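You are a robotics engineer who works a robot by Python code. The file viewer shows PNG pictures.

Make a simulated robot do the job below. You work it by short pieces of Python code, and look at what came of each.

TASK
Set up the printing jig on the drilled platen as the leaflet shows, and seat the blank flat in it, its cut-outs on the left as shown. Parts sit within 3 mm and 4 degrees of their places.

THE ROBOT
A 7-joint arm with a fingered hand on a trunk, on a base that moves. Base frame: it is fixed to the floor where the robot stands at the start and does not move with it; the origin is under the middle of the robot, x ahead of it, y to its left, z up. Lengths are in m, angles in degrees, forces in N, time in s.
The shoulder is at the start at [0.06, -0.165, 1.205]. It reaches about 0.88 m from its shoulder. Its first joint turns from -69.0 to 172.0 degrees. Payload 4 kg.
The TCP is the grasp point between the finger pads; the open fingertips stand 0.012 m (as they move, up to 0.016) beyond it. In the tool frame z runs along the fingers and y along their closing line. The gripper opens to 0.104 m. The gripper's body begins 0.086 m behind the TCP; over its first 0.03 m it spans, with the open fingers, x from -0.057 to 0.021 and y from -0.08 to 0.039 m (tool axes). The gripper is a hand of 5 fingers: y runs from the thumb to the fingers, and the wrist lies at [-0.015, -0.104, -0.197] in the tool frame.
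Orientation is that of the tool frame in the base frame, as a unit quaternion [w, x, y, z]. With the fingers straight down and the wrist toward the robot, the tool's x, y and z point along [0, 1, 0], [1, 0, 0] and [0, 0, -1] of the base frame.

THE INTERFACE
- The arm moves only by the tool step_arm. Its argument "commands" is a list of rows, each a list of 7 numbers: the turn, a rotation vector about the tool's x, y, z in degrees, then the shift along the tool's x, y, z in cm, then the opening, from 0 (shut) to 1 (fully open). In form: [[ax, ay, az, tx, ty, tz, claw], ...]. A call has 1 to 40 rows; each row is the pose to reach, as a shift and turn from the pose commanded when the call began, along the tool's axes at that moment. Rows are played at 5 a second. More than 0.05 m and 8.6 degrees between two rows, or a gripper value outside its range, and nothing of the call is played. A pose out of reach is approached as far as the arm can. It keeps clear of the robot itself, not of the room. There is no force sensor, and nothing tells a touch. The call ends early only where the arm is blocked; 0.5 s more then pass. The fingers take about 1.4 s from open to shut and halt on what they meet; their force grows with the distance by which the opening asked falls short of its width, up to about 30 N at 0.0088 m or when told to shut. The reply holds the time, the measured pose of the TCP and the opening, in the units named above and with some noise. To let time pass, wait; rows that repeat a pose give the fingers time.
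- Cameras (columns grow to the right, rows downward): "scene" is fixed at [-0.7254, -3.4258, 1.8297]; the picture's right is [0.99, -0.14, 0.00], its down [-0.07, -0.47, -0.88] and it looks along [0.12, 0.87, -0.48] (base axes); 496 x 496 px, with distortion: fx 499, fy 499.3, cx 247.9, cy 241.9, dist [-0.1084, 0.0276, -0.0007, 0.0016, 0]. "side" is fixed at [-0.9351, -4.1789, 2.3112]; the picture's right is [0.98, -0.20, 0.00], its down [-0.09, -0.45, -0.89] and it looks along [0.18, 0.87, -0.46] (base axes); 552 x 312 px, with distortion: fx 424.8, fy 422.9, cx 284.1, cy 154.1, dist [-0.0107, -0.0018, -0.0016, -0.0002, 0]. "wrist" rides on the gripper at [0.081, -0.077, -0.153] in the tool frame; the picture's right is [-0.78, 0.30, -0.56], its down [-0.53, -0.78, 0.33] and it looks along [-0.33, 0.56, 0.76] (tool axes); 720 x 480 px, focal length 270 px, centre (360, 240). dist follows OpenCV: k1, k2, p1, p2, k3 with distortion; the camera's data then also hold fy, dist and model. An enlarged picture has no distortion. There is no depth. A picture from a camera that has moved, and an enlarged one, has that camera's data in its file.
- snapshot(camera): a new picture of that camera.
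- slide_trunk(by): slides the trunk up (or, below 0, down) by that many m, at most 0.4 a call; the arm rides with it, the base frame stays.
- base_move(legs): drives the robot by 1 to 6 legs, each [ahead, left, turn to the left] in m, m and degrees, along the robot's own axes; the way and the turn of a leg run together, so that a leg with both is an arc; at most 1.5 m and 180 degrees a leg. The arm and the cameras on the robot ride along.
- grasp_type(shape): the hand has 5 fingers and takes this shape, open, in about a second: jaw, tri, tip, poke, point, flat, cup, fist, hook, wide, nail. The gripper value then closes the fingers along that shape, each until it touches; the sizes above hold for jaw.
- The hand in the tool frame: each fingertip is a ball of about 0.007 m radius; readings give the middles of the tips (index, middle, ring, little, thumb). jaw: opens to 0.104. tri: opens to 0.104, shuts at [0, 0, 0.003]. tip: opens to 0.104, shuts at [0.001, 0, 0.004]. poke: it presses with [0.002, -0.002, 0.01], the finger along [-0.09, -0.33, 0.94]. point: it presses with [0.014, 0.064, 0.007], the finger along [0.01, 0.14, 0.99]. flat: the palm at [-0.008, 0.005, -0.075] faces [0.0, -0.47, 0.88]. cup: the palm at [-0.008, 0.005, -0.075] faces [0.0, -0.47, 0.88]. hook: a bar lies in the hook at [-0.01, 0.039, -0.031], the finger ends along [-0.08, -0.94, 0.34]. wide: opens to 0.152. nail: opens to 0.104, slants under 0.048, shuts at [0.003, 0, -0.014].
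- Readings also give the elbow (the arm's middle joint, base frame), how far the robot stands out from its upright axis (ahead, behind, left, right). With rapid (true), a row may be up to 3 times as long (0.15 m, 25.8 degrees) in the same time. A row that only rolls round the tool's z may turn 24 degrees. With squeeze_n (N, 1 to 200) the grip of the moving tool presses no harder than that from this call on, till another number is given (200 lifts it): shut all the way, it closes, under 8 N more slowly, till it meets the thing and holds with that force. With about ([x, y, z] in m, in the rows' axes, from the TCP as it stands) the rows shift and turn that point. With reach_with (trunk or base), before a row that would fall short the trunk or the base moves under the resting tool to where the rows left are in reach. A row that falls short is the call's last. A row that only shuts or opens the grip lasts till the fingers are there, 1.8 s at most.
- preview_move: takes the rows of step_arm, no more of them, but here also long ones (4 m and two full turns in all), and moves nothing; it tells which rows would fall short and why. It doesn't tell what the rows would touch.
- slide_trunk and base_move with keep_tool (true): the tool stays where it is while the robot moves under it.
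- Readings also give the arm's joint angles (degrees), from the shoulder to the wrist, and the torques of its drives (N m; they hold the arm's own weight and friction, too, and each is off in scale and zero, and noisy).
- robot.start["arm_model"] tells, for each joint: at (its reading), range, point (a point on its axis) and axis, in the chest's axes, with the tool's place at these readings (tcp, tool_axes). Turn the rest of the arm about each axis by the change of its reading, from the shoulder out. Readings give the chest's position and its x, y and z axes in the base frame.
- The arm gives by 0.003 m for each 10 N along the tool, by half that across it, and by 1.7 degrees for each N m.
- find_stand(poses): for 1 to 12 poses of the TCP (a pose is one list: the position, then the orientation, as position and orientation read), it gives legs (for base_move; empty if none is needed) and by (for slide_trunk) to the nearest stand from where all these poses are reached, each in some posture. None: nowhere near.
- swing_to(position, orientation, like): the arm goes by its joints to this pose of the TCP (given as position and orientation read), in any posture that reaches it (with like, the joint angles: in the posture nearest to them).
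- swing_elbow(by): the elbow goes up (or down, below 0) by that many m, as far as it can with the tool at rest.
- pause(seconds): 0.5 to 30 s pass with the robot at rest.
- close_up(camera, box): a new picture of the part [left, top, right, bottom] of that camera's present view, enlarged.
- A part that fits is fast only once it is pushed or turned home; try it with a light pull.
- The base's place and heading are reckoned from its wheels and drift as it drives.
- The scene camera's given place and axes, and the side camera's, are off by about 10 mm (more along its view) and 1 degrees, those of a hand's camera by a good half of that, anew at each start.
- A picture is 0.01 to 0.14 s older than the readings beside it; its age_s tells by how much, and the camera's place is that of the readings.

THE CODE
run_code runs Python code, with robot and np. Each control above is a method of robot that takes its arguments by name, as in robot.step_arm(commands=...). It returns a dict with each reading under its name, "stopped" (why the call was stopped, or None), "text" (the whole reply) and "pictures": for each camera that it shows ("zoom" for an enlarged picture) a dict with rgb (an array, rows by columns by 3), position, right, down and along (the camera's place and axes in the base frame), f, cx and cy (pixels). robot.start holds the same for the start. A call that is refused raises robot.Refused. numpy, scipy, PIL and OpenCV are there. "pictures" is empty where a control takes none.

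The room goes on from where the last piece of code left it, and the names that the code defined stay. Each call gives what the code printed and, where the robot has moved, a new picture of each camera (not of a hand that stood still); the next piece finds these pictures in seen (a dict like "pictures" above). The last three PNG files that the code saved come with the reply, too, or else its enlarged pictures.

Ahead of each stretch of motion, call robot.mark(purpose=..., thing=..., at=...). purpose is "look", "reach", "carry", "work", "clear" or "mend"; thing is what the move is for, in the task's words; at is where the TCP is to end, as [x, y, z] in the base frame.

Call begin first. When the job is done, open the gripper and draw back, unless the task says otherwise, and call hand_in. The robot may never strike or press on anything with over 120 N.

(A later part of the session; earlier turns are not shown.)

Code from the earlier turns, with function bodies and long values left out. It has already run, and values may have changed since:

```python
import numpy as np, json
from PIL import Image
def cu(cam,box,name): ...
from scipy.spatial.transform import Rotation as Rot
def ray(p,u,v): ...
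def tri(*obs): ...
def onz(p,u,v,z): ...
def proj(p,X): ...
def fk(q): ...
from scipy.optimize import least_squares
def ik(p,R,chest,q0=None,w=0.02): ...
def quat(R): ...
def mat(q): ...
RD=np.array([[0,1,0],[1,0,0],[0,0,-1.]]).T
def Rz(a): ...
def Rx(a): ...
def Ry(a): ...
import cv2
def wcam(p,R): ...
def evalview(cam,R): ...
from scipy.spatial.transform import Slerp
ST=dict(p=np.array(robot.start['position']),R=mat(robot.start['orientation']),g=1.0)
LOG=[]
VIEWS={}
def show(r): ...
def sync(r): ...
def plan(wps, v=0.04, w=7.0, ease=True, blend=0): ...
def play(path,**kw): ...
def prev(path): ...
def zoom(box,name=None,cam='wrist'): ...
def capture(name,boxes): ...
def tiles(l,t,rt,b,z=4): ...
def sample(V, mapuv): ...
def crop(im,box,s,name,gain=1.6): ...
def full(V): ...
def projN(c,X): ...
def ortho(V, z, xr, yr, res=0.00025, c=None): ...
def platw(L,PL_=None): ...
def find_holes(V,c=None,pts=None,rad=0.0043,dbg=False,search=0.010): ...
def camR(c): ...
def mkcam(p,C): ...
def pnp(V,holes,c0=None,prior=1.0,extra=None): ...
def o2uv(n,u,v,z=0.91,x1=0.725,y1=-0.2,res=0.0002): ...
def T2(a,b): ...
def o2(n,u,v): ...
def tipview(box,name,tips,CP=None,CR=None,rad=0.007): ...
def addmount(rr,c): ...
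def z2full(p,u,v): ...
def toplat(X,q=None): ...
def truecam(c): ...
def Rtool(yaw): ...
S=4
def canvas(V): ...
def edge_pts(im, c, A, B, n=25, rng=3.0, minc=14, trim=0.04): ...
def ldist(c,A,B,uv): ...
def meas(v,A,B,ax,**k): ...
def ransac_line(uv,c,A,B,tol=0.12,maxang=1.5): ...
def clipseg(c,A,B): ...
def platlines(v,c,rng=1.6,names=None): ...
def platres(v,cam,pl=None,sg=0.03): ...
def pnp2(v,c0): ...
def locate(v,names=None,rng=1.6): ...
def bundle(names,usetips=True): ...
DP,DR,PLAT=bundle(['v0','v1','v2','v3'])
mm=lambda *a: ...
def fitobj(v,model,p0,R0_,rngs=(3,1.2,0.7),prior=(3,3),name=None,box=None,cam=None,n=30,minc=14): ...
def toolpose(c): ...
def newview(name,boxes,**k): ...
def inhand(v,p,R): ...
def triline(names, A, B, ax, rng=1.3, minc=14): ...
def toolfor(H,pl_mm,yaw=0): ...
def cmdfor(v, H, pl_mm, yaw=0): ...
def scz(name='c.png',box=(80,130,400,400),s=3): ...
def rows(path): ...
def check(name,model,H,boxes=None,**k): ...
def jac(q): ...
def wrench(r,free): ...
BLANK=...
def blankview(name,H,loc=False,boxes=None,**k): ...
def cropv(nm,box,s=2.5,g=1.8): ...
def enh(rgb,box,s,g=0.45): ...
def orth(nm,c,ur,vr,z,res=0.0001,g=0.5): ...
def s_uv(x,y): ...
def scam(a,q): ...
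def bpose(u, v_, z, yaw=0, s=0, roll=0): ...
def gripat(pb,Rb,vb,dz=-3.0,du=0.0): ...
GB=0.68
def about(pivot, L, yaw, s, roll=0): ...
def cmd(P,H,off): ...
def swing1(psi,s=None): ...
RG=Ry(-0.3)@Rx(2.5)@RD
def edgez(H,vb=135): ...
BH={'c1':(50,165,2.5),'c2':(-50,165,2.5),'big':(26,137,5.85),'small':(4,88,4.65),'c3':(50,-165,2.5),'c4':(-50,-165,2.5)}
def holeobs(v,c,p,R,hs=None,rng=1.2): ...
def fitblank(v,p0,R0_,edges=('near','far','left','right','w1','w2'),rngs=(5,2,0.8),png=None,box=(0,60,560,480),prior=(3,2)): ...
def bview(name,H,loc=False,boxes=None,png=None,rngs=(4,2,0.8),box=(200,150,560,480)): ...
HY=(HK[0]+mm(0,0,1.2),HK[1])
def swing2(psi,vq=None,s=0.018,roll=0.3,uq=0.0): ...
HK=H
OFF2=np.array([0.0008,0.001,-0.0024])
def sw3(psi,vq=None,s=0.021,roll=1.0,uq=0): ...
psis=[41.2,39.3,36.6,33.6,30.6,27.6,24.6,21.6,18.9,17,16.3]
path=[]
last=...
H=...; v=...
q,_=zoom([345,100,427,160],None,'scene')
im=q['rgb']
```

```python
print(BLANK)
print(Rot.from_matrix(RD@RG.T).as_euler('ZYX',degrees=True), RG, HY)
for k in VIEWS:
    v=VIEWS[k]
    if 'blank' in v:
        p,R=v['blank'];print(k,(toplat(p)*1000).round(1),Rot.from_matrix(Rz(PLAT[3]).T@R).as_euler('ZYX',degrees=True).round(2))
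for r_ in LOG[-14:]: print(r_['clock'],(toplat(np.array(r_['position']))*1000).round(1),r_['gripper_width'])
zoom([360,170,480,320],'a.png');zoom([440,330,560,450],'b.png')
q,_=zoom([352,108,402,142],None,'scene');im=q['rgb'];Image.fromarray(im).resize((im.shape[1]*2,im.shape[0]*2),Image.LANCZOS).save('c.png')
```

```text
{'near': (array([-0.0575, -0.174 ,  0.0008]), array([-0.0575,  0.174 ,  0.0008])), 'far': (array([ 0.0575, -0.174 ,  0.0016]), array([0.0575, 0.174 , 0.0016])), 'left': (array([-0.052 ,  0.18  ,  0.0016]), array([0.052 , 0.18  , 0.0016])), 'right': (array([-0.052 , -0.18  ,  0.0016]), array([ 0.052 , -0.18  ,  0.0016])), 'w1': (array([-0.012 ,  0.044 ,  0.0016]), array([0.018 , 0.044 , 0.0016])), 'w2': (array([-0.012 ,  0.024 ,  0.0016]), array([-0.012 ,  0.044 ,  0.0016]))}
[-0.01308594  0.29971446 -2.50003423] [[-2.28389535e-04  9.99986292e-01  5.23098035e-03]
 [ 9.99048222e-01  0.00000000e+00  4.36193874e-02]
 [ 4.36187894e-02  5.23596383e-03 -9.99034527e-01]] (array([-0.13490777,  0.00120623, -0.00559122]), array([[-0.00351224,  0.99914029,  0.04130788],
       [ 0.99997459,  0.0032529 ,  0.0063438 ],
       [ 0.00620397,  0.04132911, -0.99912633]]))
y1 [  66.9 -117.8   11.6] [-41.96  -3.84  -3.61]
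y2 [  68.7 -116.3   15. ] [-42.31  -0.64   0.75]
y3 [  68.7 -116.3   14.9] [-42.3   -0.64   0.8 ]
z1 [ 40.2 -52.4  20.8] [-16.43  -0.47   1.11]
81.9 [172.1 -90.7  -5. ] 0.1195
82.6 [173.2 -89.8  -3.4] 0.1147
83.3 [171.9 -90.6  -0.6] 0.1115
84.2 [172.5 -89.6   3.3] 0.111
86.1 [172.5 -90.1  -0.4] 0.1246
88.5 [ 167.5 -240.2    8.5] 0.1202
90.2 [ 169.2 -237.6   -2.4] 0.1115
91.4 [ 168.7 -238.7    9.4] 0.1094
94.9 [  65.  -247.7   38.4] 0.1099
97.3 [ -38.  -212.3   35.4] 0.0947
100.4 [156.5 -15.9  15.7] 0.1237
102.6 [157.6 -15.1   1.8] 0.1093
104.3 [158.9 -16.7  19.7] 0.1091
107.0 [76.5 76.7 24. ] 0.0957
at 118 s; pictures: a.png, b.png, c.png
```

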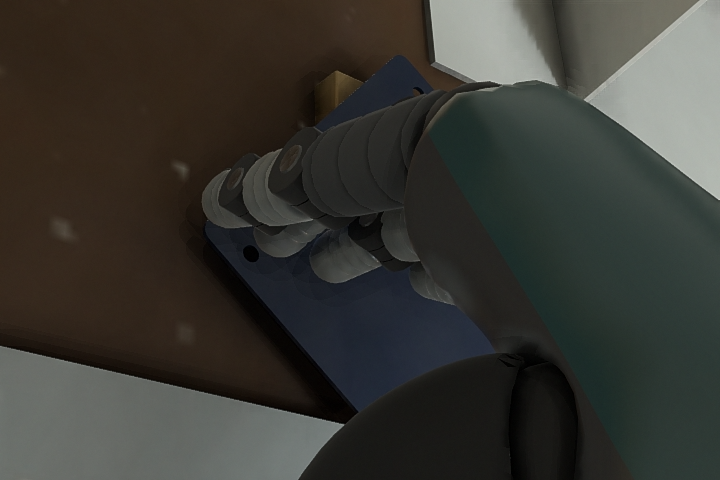

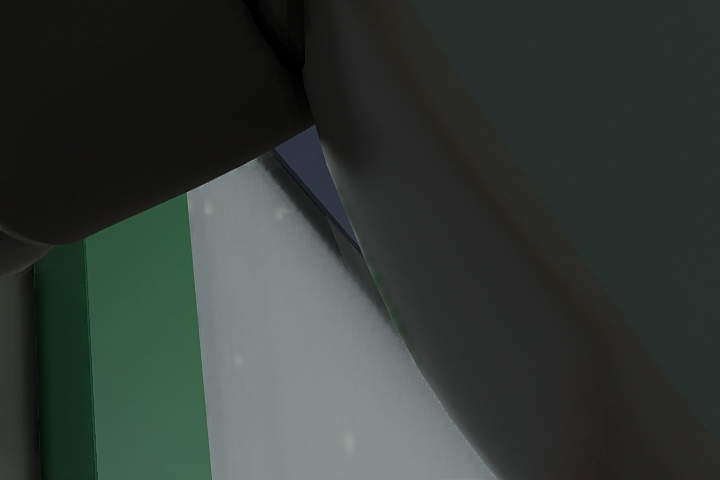

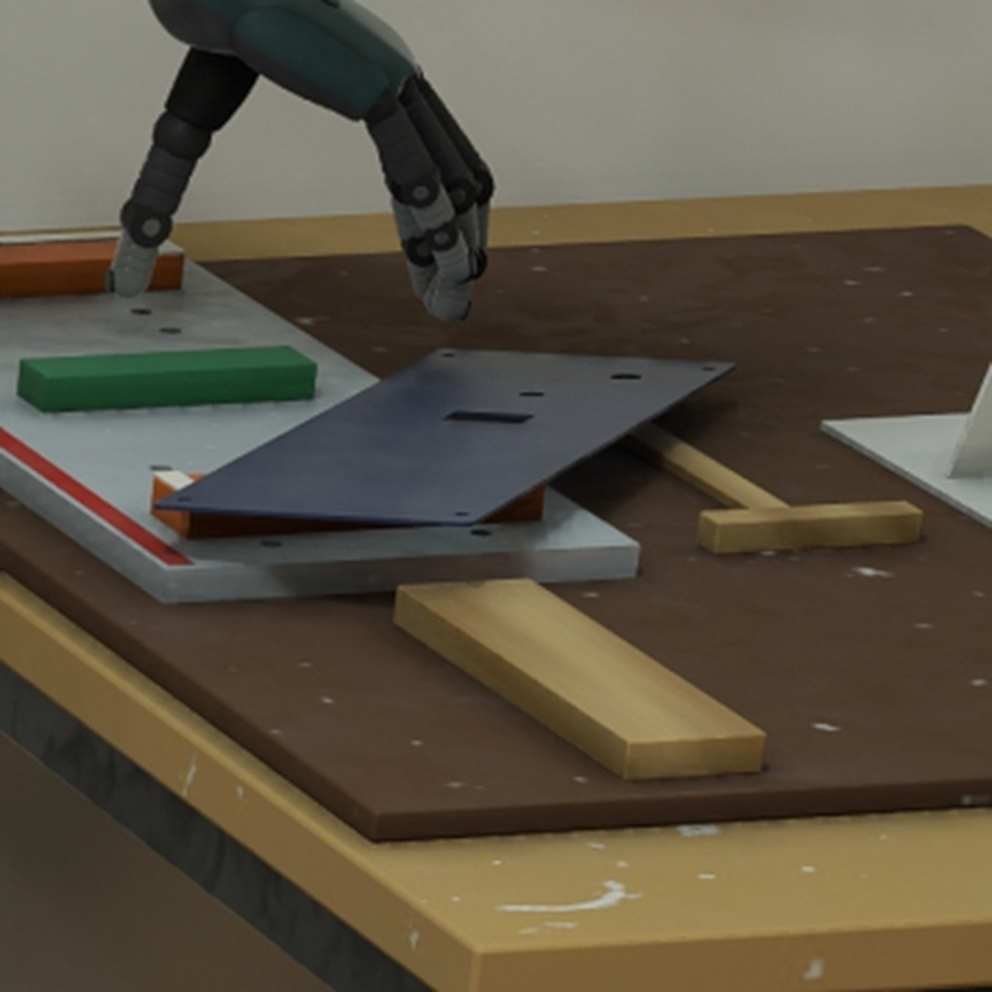

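```python
v=VIEWS['z1'];c=v['cam']
p1,R1=VIEWS['y1']['blank']
print(BH)
def ov(v,p,R,name,box=(340,160,560,450)):
    im=np.clip(v['im']*1.5,0,255).astype(np.uint8);c=v['cam']
    for k,(A,B) in BLANK.items():
        pts=np.array([projN(c,p+R@(A+(B-A)*t)) for t in np.linspace(0,1,60)])
        for q in pts: cv2.circle(im,tuple(np.int32((q*S-.5)*16)),24,(255,0,255),-1,cv2.LINE_AA,4)
    for k,(a,b,rr) in BH.items():
        for t in np.linspace(0,2*np.pi,16):
            q=projN(c,p+R@mm(a+rr*np.cos(t),b+rr*np.sin(t),1.6));cv2.circle(im,tuple(np.int32((q*S-.5)*16)),16,(0,255,255),-1,cv2.LINE_AA,4)
    im=im[box[1]*S:box[3]*S,box[0]*S:box[2]*S];Image.fromarray(im).resize((im.shape[1]*5//8,im.shape[0]*5//8),Image.LANCZOS).save(name)
ov(v,p1,R1,'a.png')
```

```text
{'c1': (50, 165, 2.5), 'c2': (-50, 165, 2.5), 'big': (26, 137, 5.85), 'small': (4, 88, 4.65), 'c3': (50, -165, 2.5), 'c4': (-50, -165, 2.5)}
at 118 s; pictures: a.png
```

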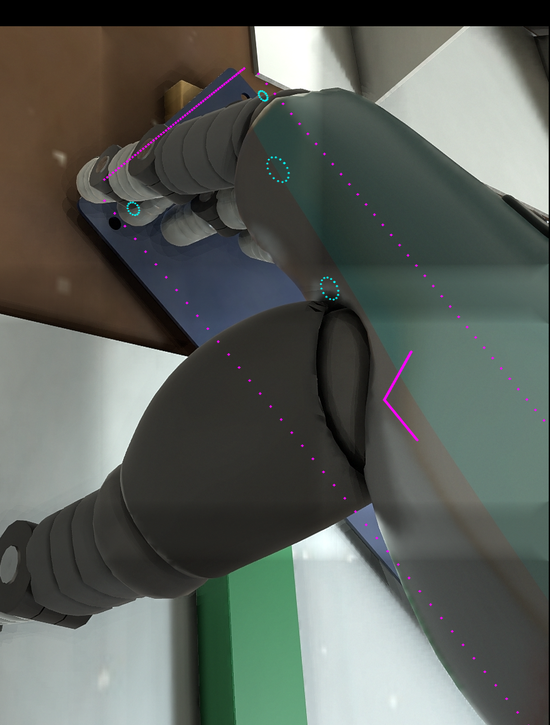

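```python
def pose(a): return p1+a[:3]/1000,Rot.from_rotvec(np.radians(a[3:])).as_matrix()@R1
def hz(p,R,u,vv):
    n=R[:,2];q=platw(mm(u,vv,0));return (n@(p-q))/n[2]*1000
def f(a):
    p,R=pose(a)
    return np.r_[(projN(c,p+R@mm(-50,165,1))-[385.6,249.2])/.4,(projN(c,p+R@mm(50,165,1))-[438,198.8])/.4,ldist(c,p+R@mm(-57.5,-174,0),p+R@mm(-57.5,174,0),np.array([[418,299.2],[478.8,368.4],[500,394]]))/.6,(hz(p,R,68,-154)-15.5)/.5,a[3:]/2]
s=least_squares(f,np.zeros(6));p2,R2=pose(s.x);print(s.x.round(2),s.fun.round(1))
p3,R3=fitblank(v,p2,R2,rngs=(2,1,0.8),png='b.png',box=(340,160,560,450),prior=(1.5,0.7))
ov(v,p3,R3,'a.png')
for nm,(p,R) in {'y1':(p1,R1),'man':(p2,R2),'fit':(p3,R3)}.items():
    print(nm,(toplat(p)*1000).round(1),Rot.from_matrix(Rz(PLAT[3]).T@R).as_euler('ZYX',degrees=True).round(2),[round(hz(p,R,*q),1) for q in [(68,-154),(0,-154),(90,-20),(90,-40),(130,8),(170,8),(210,8)]],'corner',(toplat(p+R@mm(-57.5,180,0))*1000).round(1))
```

```text
[-1.28  4.93 -0.05 -0.24 -0.23  2.42] [-0.2  0.1  0.   0.1 -0.8  0.8 -0.3  0.  -0.1 -0.1  1.2]
fit {'near': (26, 0.0), 'left': (9, 0.0)} {} sd [0.83 0.78 1.33 0.54 0.6  0.35]
 centre [  66.11 -113.61   12.2 ] zyx [-39.42  -4.04  -3.61] 
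 left end [180.8   24.66   0.88] right end [ -48.57 -251.88   23.52]
y1 [  66.9 -117.8   11.6] [-41.96  -3.84  -3.61] [np.float64(14.9), np.float64(14.4), np.float64(2.8), np.float64(4.6), np.float64(0.5), np.float64(0.8), np.float64(1.1)] corner [144.9  53.7  -3.6]
man [  65.8 -112.8   11.5] [-39.54  -4.17  -3.66] [np.float64(15.5), np.float64(14.5), np.float64(3.0), np.float64(4.9), np.float64(1.0), np.float64(1.6), np.float64(2.2)] corner [136.6  61.7  -4.1]
fit [  66.1 -113.6   12.2] [-39.42  -4.04  -3.61] [np.float64(16.0), np.float64(15.0), np.float64(3.8), np.float64(5.6), np.float64(1.7), np.float64(2.3), np.float64(2.9)] corner [136.5  61.1  -3.2]
at 118 s; pictures: b.png, a.png
```

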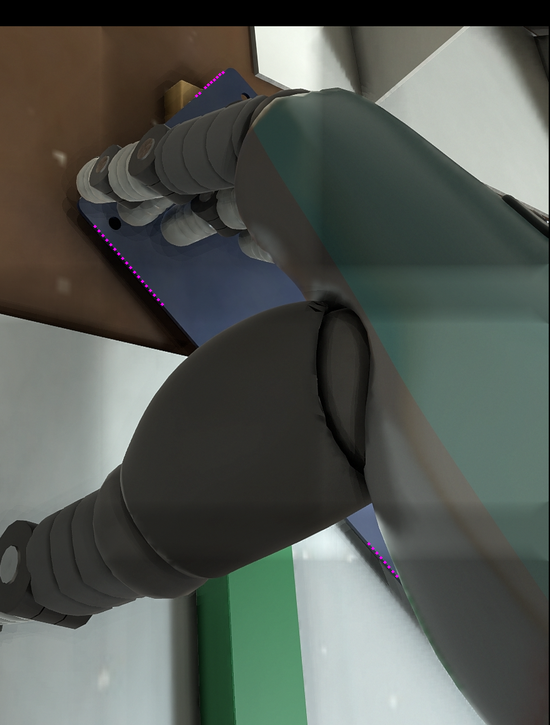

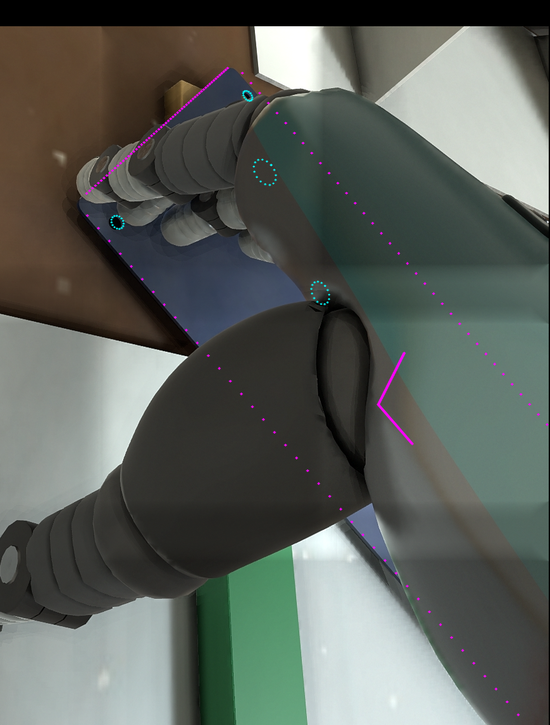

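```python
PB=(0.5*(p2+p3),R2)
pg,Rg=gripat(PB[0],PB[1],-152,dz=-1.0)
ph=pg+PB[1][:,2]*0.020
print('grip',(toplat(pg)*1000).round(1),'hover',(toplat(ph)*1000).round(1))
p0=ST['p'];R0c=ST['R']
sl=Slerp([0,1],Rot.from_matrix([R0c,Rg]))
w=[(p0+0.12*(ph-p0)*[1,1,0]+mm(0,0,24),sl(0.1).as_matrix(),0.72),(p0+0.85*(ph-p0)*[1,1,0]+mm(0,0,28),sl(0.9).as_matrix(),0.81),(ph,Rg,0.81)]
path=plan(w,v=0.035,blend=1)
for p,R,g in path: print((toplat(p)*1000).round(1),round(g,2))
prev(path)
```

```text
grip [ -31.1 -229.8   20.5] hover [ -31.4 -227.9   40.4]
[71.6 65.1 33. ] 0.69
[64.8 45.8 42.3] 0.71
[55.2 18.6 48.4] 0.73
[ 44.6 -11.8  50.2] 0.74
[ 33.8 -42.4  50.8] 0.75
[ 23.  -73.1  51.3] 0.77
[  12.2 -103.8   51.9] 0.78
[   1.4 -134.4   52.4] 0.79
[  -9.3 -165.    52. ] 0.8
[ -19.3 -193.3   48.9] 0.81
[ -26.8 -214.6   44.2] 0.81
[ -31.4 -227.9   40.4] 0.81
every row is in reach
fingertips at the last pose, as now bent (base frame): [[0.658, -0.232, 0.924], [0.649, -0.246, 0.923], [0.639, -0.259, 0.927], [0.627, -0.269, 0.946], [0.562, -0.166, 0.917]]
at 120 s; pictures: scene, wrist, side
```

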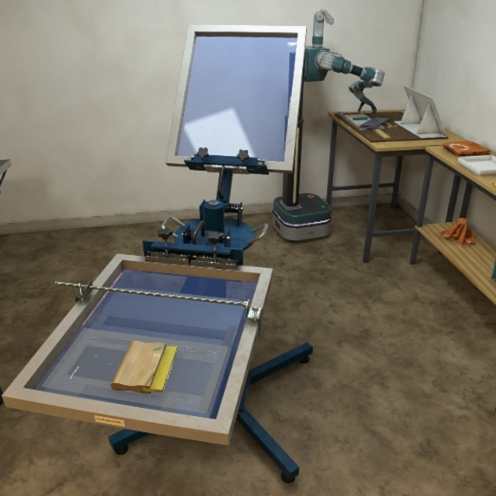

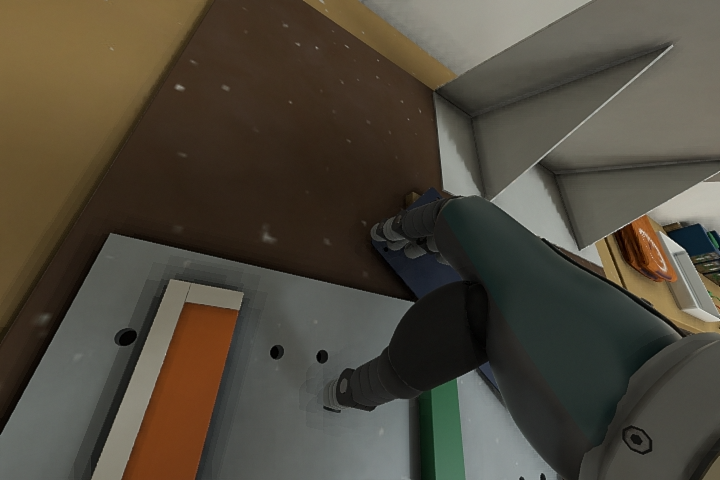

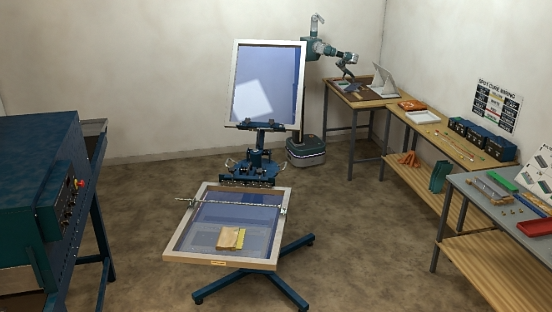

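```python
robot.mark(purpose='mend',thing='blank',at=[float(x) for x in pg])
r=play(path)
v=newview('r1',tiles(0,60,560,480,z=4))
p4,R4=fitblank(v,PB[0],PB[1],rngs=(5,2,0.8),png='c.png')
v['blank']=(p4,R4)
print([round(hz(p4,R4,*q),1) for q in [(68,-154),(-43,-154),(-60,-175),(130,8),(210,8)]])
```

```text
{'stopped': None, 'clock': 123.4, 'position': [0.6089, -0.1998, 0.9216], 'orientation': [0.04, 0.896, 0.442, 0.01], 'gripper_width': 0.121, 'joint angles': [76.9, 65.3, -129.6, 134.8, -164.5, 91.7, -42.0], 'joint torques': [7.55, 1.83, 4.16, 3.48, -0.46, 0.7, -0.04], 'elbow': [0.5086, -0.4046, 1.2781], 'robot x, y, heading': [0.2204, 0.0182, 9.5], 'chest position': [0.2238, 0.0167, 1.3263]}
err mm [ 0.2  1.9 -2. ] deg [ 0.03 -0.22  0.07]
pnp holes [14, 15] lines {} 
 shift [ 0.68  1.76  1.32  0.09 -0.05 -0.03] sd [0.88 0.97 0.11 0.31 0.28 0.04] cost 0.7
pnp holes [14, 15] lines {'far': (11, 0.01), 'near': (26, -0.01), 's1': (33, 0.01), 's2': (30, -0.02)} 
 shift [1.12 2.   0.96 0.02 0.09 0.06] sd [0.16 0.16 0.09 0.05 0.05 0.02] cost 5.5
tool by camera - commanded mm [-0.2   2.36 -1.34] deg [ 0.08 -0.14  0.13]
fit {'near': (84, -0.02), 'far': (90, -0.0), 'right': (20, -0.01), 'w1': (39, 0.01), 'w2': (38, 0.02)} {'c3': [-0.0, 0.03]} sd [0.08 0.04 0.09 0.07 0.05 0.03]
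 centre [  65.72 -113.23   11.43] zyx [-39.62  -4.18  -3.82] 
 left end [180.93  24.55  -0.52] right end [ -49.48 -251.02   23.38]
[np.float64(15.5), np.float64(14.0), np.float64(15.8), np.float64(0.4), np.float64(1.5)]
at 123 s; pictures: scene, wrist, side, c.png
```

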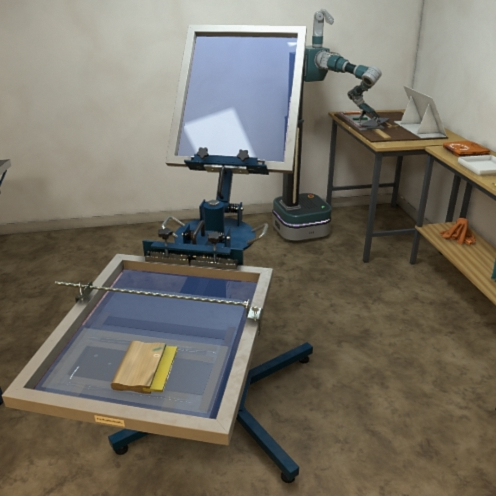

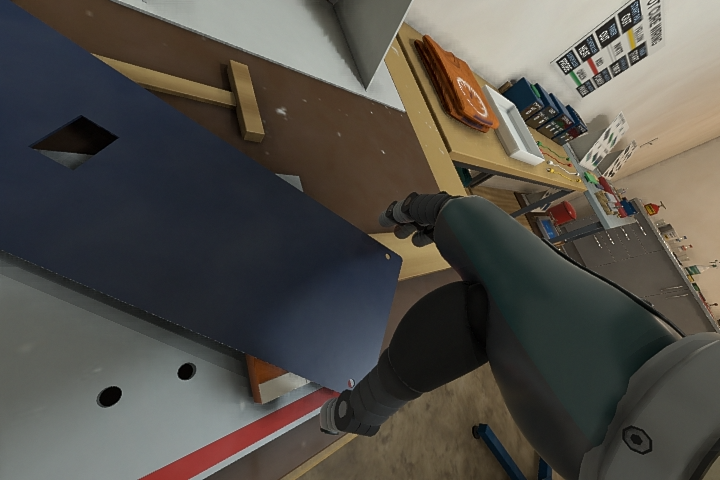

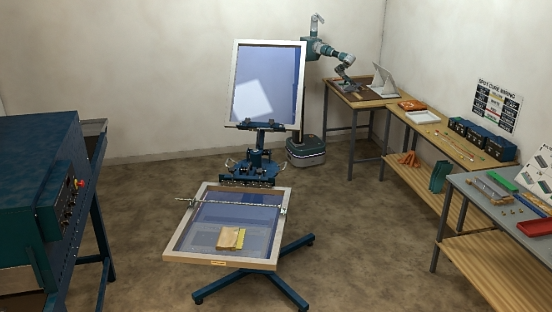

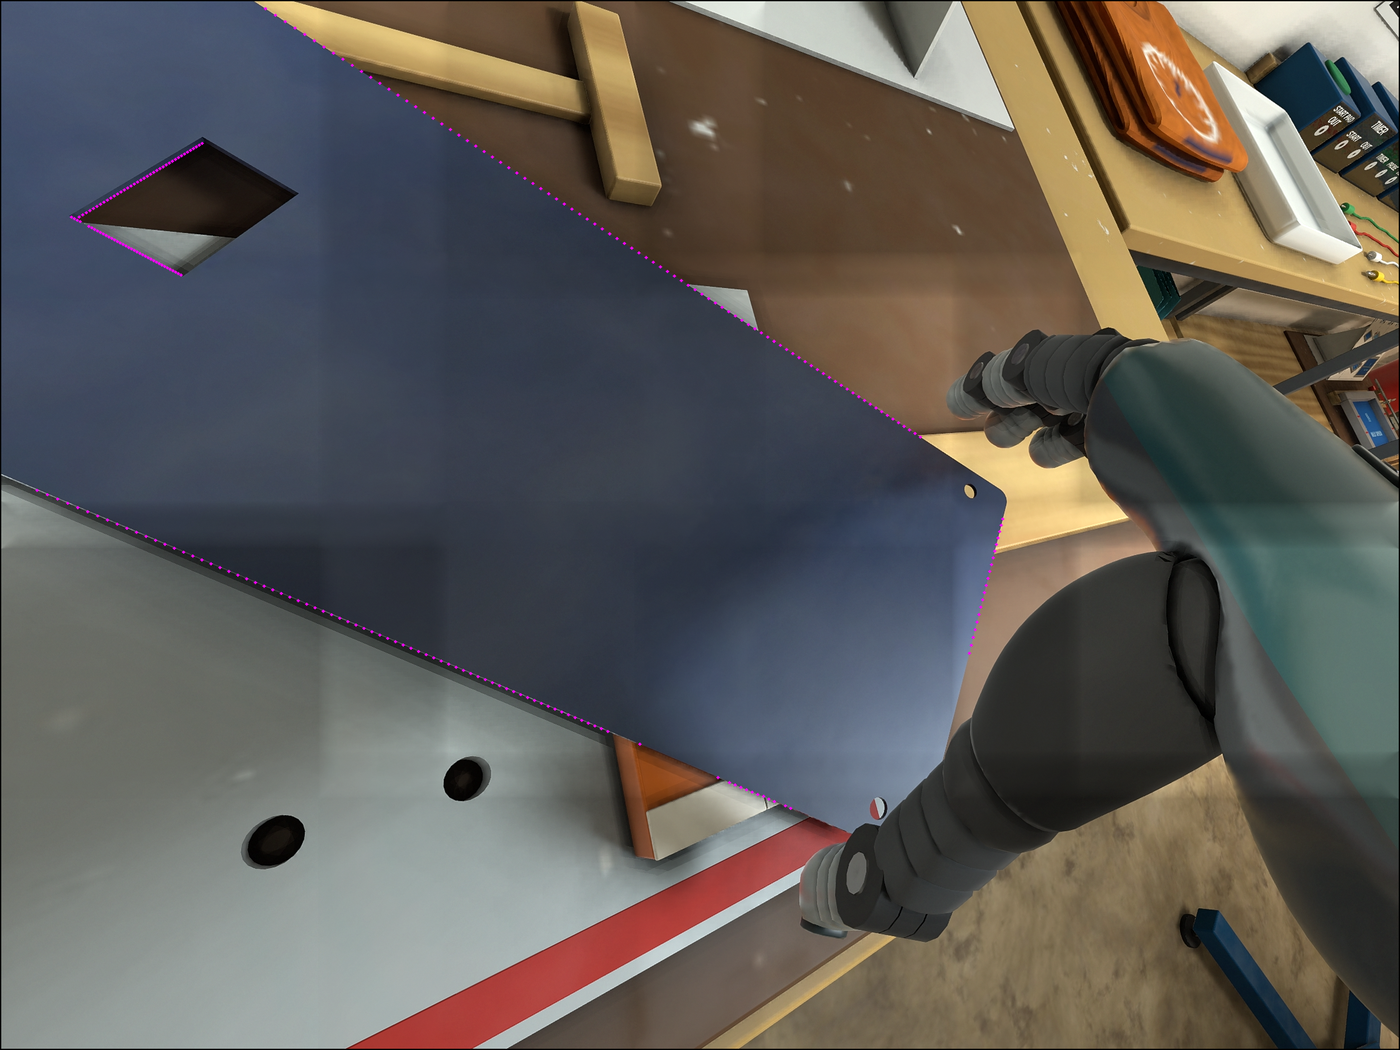

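```python
pg,Rg=gripat(p4,R4,-152,dz=-1.0)
HR=(Rg.T@(p4-pg),Rg.T@R4)
OFF3=mm(0,1.5,-0.3)
path=plan([(pg-OFF3+R4[:,2]*0.012,Rg,0.83),(pg-OFF3,Rg,0.83)],v=0.008)
path.append((pg-OFF3,Rg,GB))
robot.mark(purpose='reach',thing='blank',at=[float(x) for x in pg])
r=play(path,squeeze_n=15)
# level pose: centre stays, plane on the rims, a little more at the grip
def lev(u,v_,yaw,s=0.008,dz=-0.8):
    P=bpose(u,v_,15.5+s*(v_+190)+dz,yaw,s,0);return P
P=lev(65.7,-113.1,-39.6)
p,R=cmd(P,HR,OFF3)
print('level cmd',(toplat(p)*1000).round(1))
path=plan([(p,R,GB)],v=0.004,w=2.2)
robot.mark(purpose='carry',thing='blank',at=[float(x) for x in p])
r=play(path)
v=newview('r2',tiles(0,60,560,480,z=4))
tp,tR=v['tool']
p5,R5=fitblank(v,tp+tR@HR[0],tR@HR[1],rngs=(8,3,1.5,0.8),png='c.png');v['blank']=(p5,R5)
H=inhand(v,p5,R5);print(Rot.from_matrix(RD@H[1]).as_euler('ZYX',degrees=True).round(2),edgez(H,-152))
print([round(hz(p5,R5,*q),1) for q in [(68,-154),(-60,-175),(68,-190),(-68,-190),(54,-14),(54,14)]])
q,_=zoom([345,100,427,160],None,'scene');im=q['rgb'];Image.fromarray(im).resize((im.shape[1]*2,im.shape[0]*2),Image.LANCZOS).save('b.png')
```

```text
{'stopped': None, 'clock': 125.9, 'position': [0.6081, -0.2037, 0.904], 'orientation': [0.039, 0.896, 0.443, 0.009], 'gripper_width': 0.1106, 'joint angles': [83.9, 60.9, -140.5, 132.7, -163.7, 88.3, -35.6], 'joint torques': [8.59, 1.54, 2.97, 2.29, -0.43, 0.8, -0.01], 'elbow': [0.5266, -0.3897, 1.2882], 'robot x, y, heading': [0.2203, 0.0182, 9.5], 'chest position': [0.2237, 0.0164, 1.3221]}
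err mm [-0.5  1.3  0. ] deg [ 0.22 -0.15  0.25]
level cmd [ -31.2 -231.7   13.7]
{'stopped': None, 'clock': 127.5, 'position': [0.61, -0.2041, 0.8971], 'orientation': [-0.013, 0.898, 0.44, 0.017], 'gripper_width': 0.1105, 'joint angles': [89.1, 62.6, -146.1, 131.5, -163.4, 78.7, -33.6], 'joint torques': [7.82, 0.3, 3.02, 1.42, -0.21, 0.51, 0.13], 'elbow': [0.5227, -0.3948, 1.3085], 'robot x, y, heading': [0.2203, 0.0182, 9.5], 'chest position': [0.2243, 0.0144, 1.3251]}
err mm [1.  1.4 0.3] deg [-0.06  0.66 -0.2 ]
pnp holes [14, 15] lines {} 
 shift [-1.04  0.92 -0.65  0.06  0.06  0.19] sd [0.85 0.84 0.16 0.29 0.29 0.04] cost 0.5
pnp holes [14, 15] lines {'far': (11, 0.01), 'near': (25, 0.02), 'right': (5, -0.01), 's1': (28, 0.01), 's2': (25, -0.04)} 
 shift [-1.46  1.33 -0.59 -0.08 -0.08  0.19] sd [0.08 0.1  0.04 0.03 0.03 0.01] cost 1.7
tool by camera - commanded mm [0.62 2.26 0.75] deg [-0.11  0.66 -0.11]
fit {'near': (62, -0.0), 'far': (84, -0.0), 'w1': (40, -0.0), 'w2': (39, 0.0)} {} sd [0.1  0.07 0.13 0.07 0.09 0.03]
 centre [  65.56 -113.14   15.56] zyx [-39.09   0.1    0.09] 
 left end [179.05  26.57  15.83] right end [ -47.93 -252.85   15.29]
 in tool mm [150.8   -0.42   5.08]
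[ 0.64 -0.33 -2.28] (array([ -1.7, -56.3,  -1.4]), array([-11.4,  58.9,  -2.5]))
[np.float64(15.5), np.float64(15.5), np.float64(15.4), np.float64(15.4), np.float64(15.8), np.float64(15.8)]
at 127 s; pictures: scene, wrist, side, c.png, b.png
```

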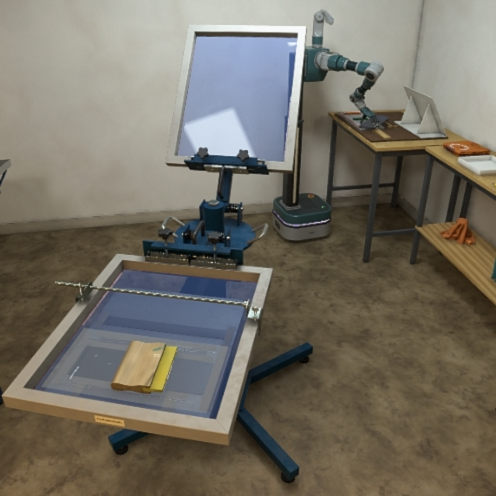

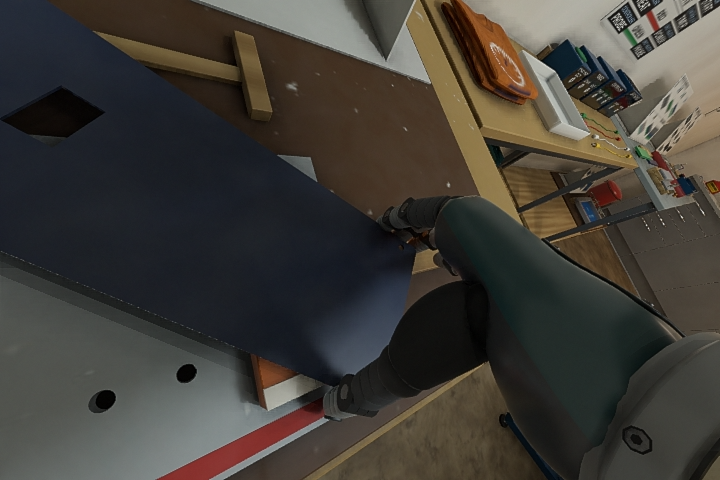

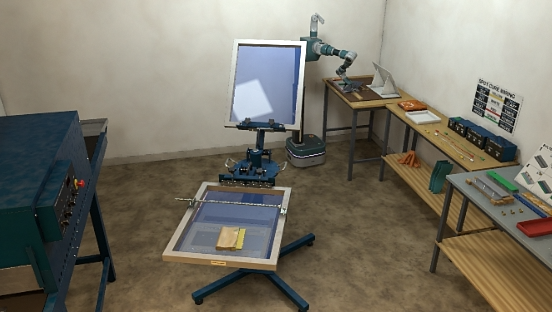

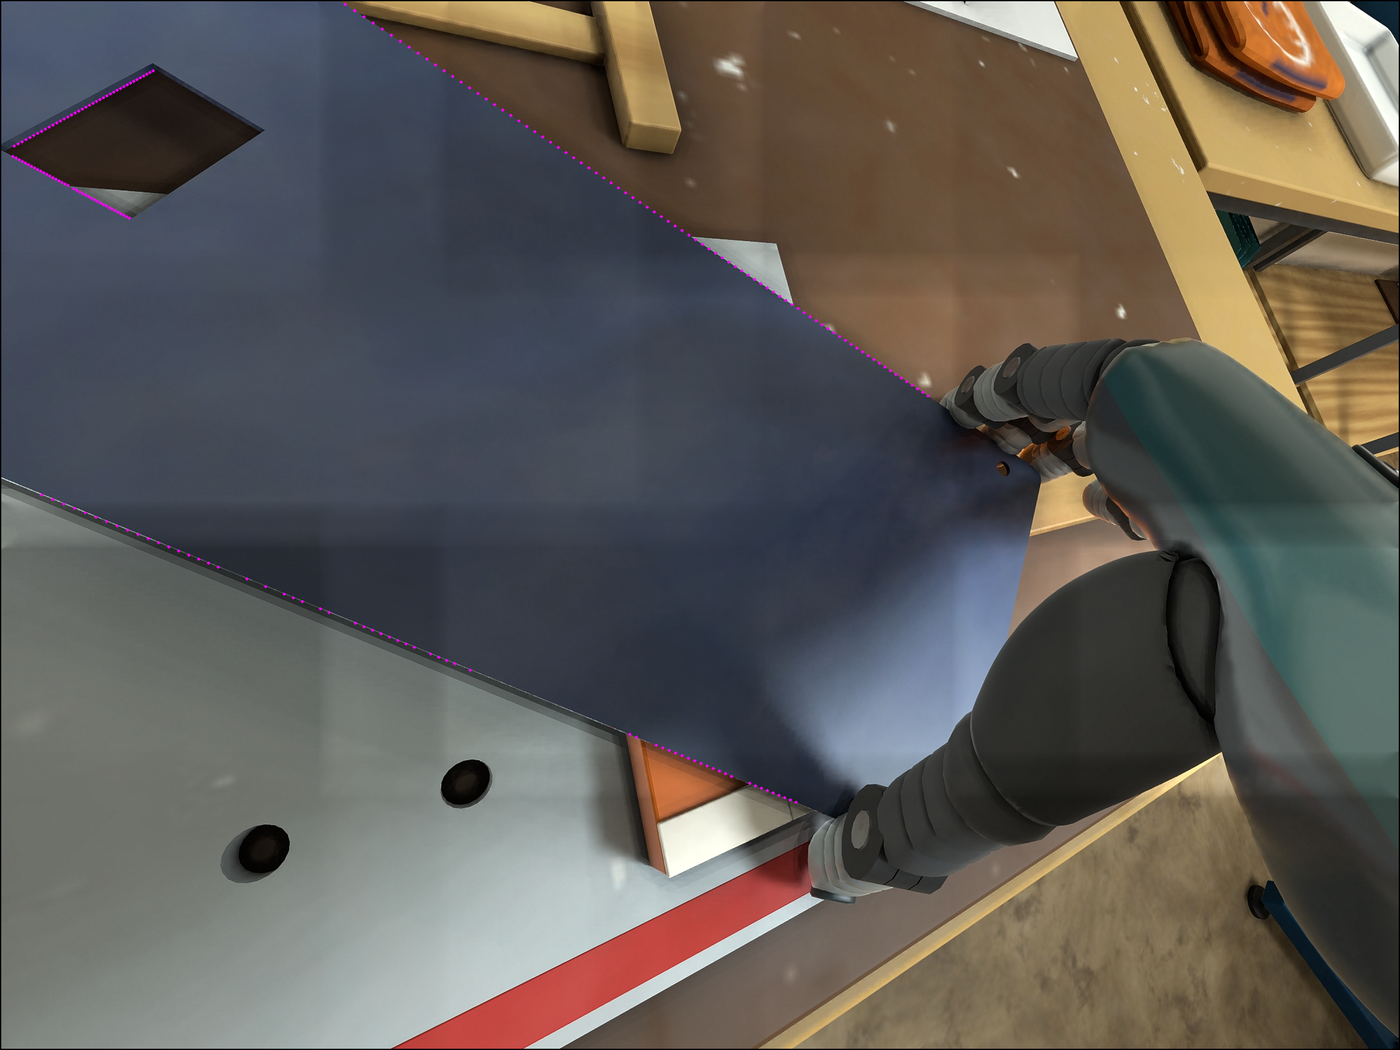

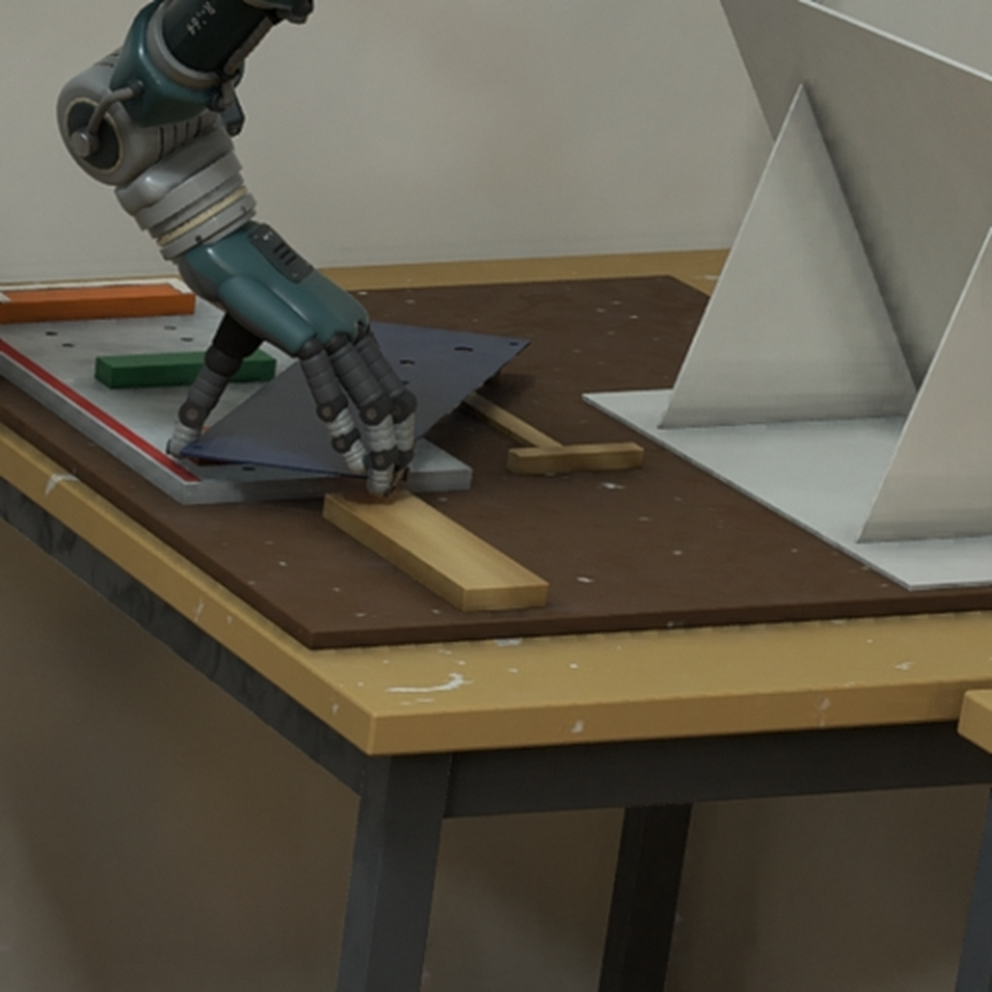

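```python
def turnR(t):
    ang=39.6*t;c_,s_=np.cos(np.radians(ang)),np.sin(np.radians(ang))
    Pv=np.array([-10,-170.]);rel=np.array([65.7,-113.1])-Pv
    ctr=Pv+np.array([[c_,-s_],[s_,c_]])@rel
    return ctr,-39.6+ang
end,_=turnR(1);dT=np.array([0,-60.])-end
n=15;wt=np.ones(n);wt[0]=wt[-1]=0.3;wt[1]=wt[-2]=0.7;ts=np.cumsum(wt)/wt.sum()
path=[]
for t in ts:
    ctr,yaw=turnR(t);k=np.clip((t-0.3)/0.7,0,1);k=k*k*(3-2*k)*0.5+0.5*k
    ctr=ctr+dT*k
    P=lev(ctr[0],ctr[1],yaw,dz=-1.0 if t<0.5 else -1.0+1.4*(t-0.5));p,R=cmd(P,HR,OFF3);path.append((p,R,GB))
    th=toplat(P[0]+P[1]@mm(-65,-152,0))*1000;ix=toplat(P[0]+P[1]@mm(65,-146,0))*1000
    print(ctr.round(1),round(yaw,1),(toplat(p)*1000).round(1),'thumb',th[:2].round(0),'index',ix[:2].round(0))
prev(path)
```

```text
[  64.8 -111.9] -38.7 [ -30.3 -232.    13.5] thumb [ -81. -190.] index [  24. -266.]
[  62.6 -109.2] -36.6 [ -28.  -232.7   13.5] thumb [ -80. -193.] index [  28. -265.]
[  59.2 -105.4] -33.5 [ -24.7 -233.6   13.5] thumb [ -79. -196.] index [  33. -263.]
[  55.7 -101.8] -30.5 [ -21.4 -234.3   13.5] thumb [ -77. -200.] index [  38. -261.]
[ 51.9 -98.3] -27.4 [ -18.1 -234.7   13.5] thumb [ -76. -203.] index [  42. -258.]
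[ 47.1 -93.8] -24.4 [ -15.6 -233.7   13.5] thumb [ -75. -205.] index [  46. -254.]
[ 41.8 -89. ] -21.3 [ -13.5 -232.    13.5] thumb [ -74. -207.] index [  49. -249.]
[ 36.2 -84. ] -18.3 [ -11.6 -229.8   13.5] thumb [ -73. -208.] index [  52. -243.]
[ 30.2 -79.1] -15.2 [  -9.8 -227.2   13.7] thumb [ -72. -209.] index [  55. -237.]
[ 24.1 -74.3] -12.2 [  -8.1 -224.4   13.8] thumb [ -72. -209.] index [  57. -231.]
[ 17.9 -69.9] -9.1 [  -6.3 -221.5   13.9] thumb [ -70. -210.] index [  59. -224.]
[ 11.7 -65.9] -6.1 [  -4.5 -218.6   14.1] thumb [ -69. -210.] index [  61. -218.]
[  5.7 -62.6] -3.0 [  -2.4 -215.9   14.2] thumb [ -67. -211.] index [  63. -212.]
[  1.7 -60.7] -0.9 [  -0.8 -214.2   14.3] thumb [ -66. -212.] index [  64. -208.]
[  0. -60.] 0.0 [-1.000e-01 -2.135e+02  1.430e+01] thumb [ -65. -212.] index [  65. -206.]
would fall short: row 3, 4, 5, 6, 7, 8, 9, 10, 11, 12, 13, 14, 15 (row 3: joint 3, 5 at its end (1 is at the shoulder); short by 0.004 m and 5.0 degrees; another posture of the arm reaches the last pose; with reach_with the robot looks for a place from which the rows are in reach)
fingertips at the last pose, as now bent (base frame): [[0.703, -0.178, 0.897], [0.702, -0.195, 0.894], [0.704, -0.211, 0.897], [0.695, -0.228, 0.911], [0.577, -0.189, 0.896]]
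at 127 s; pictures: scene, wrist, side
```

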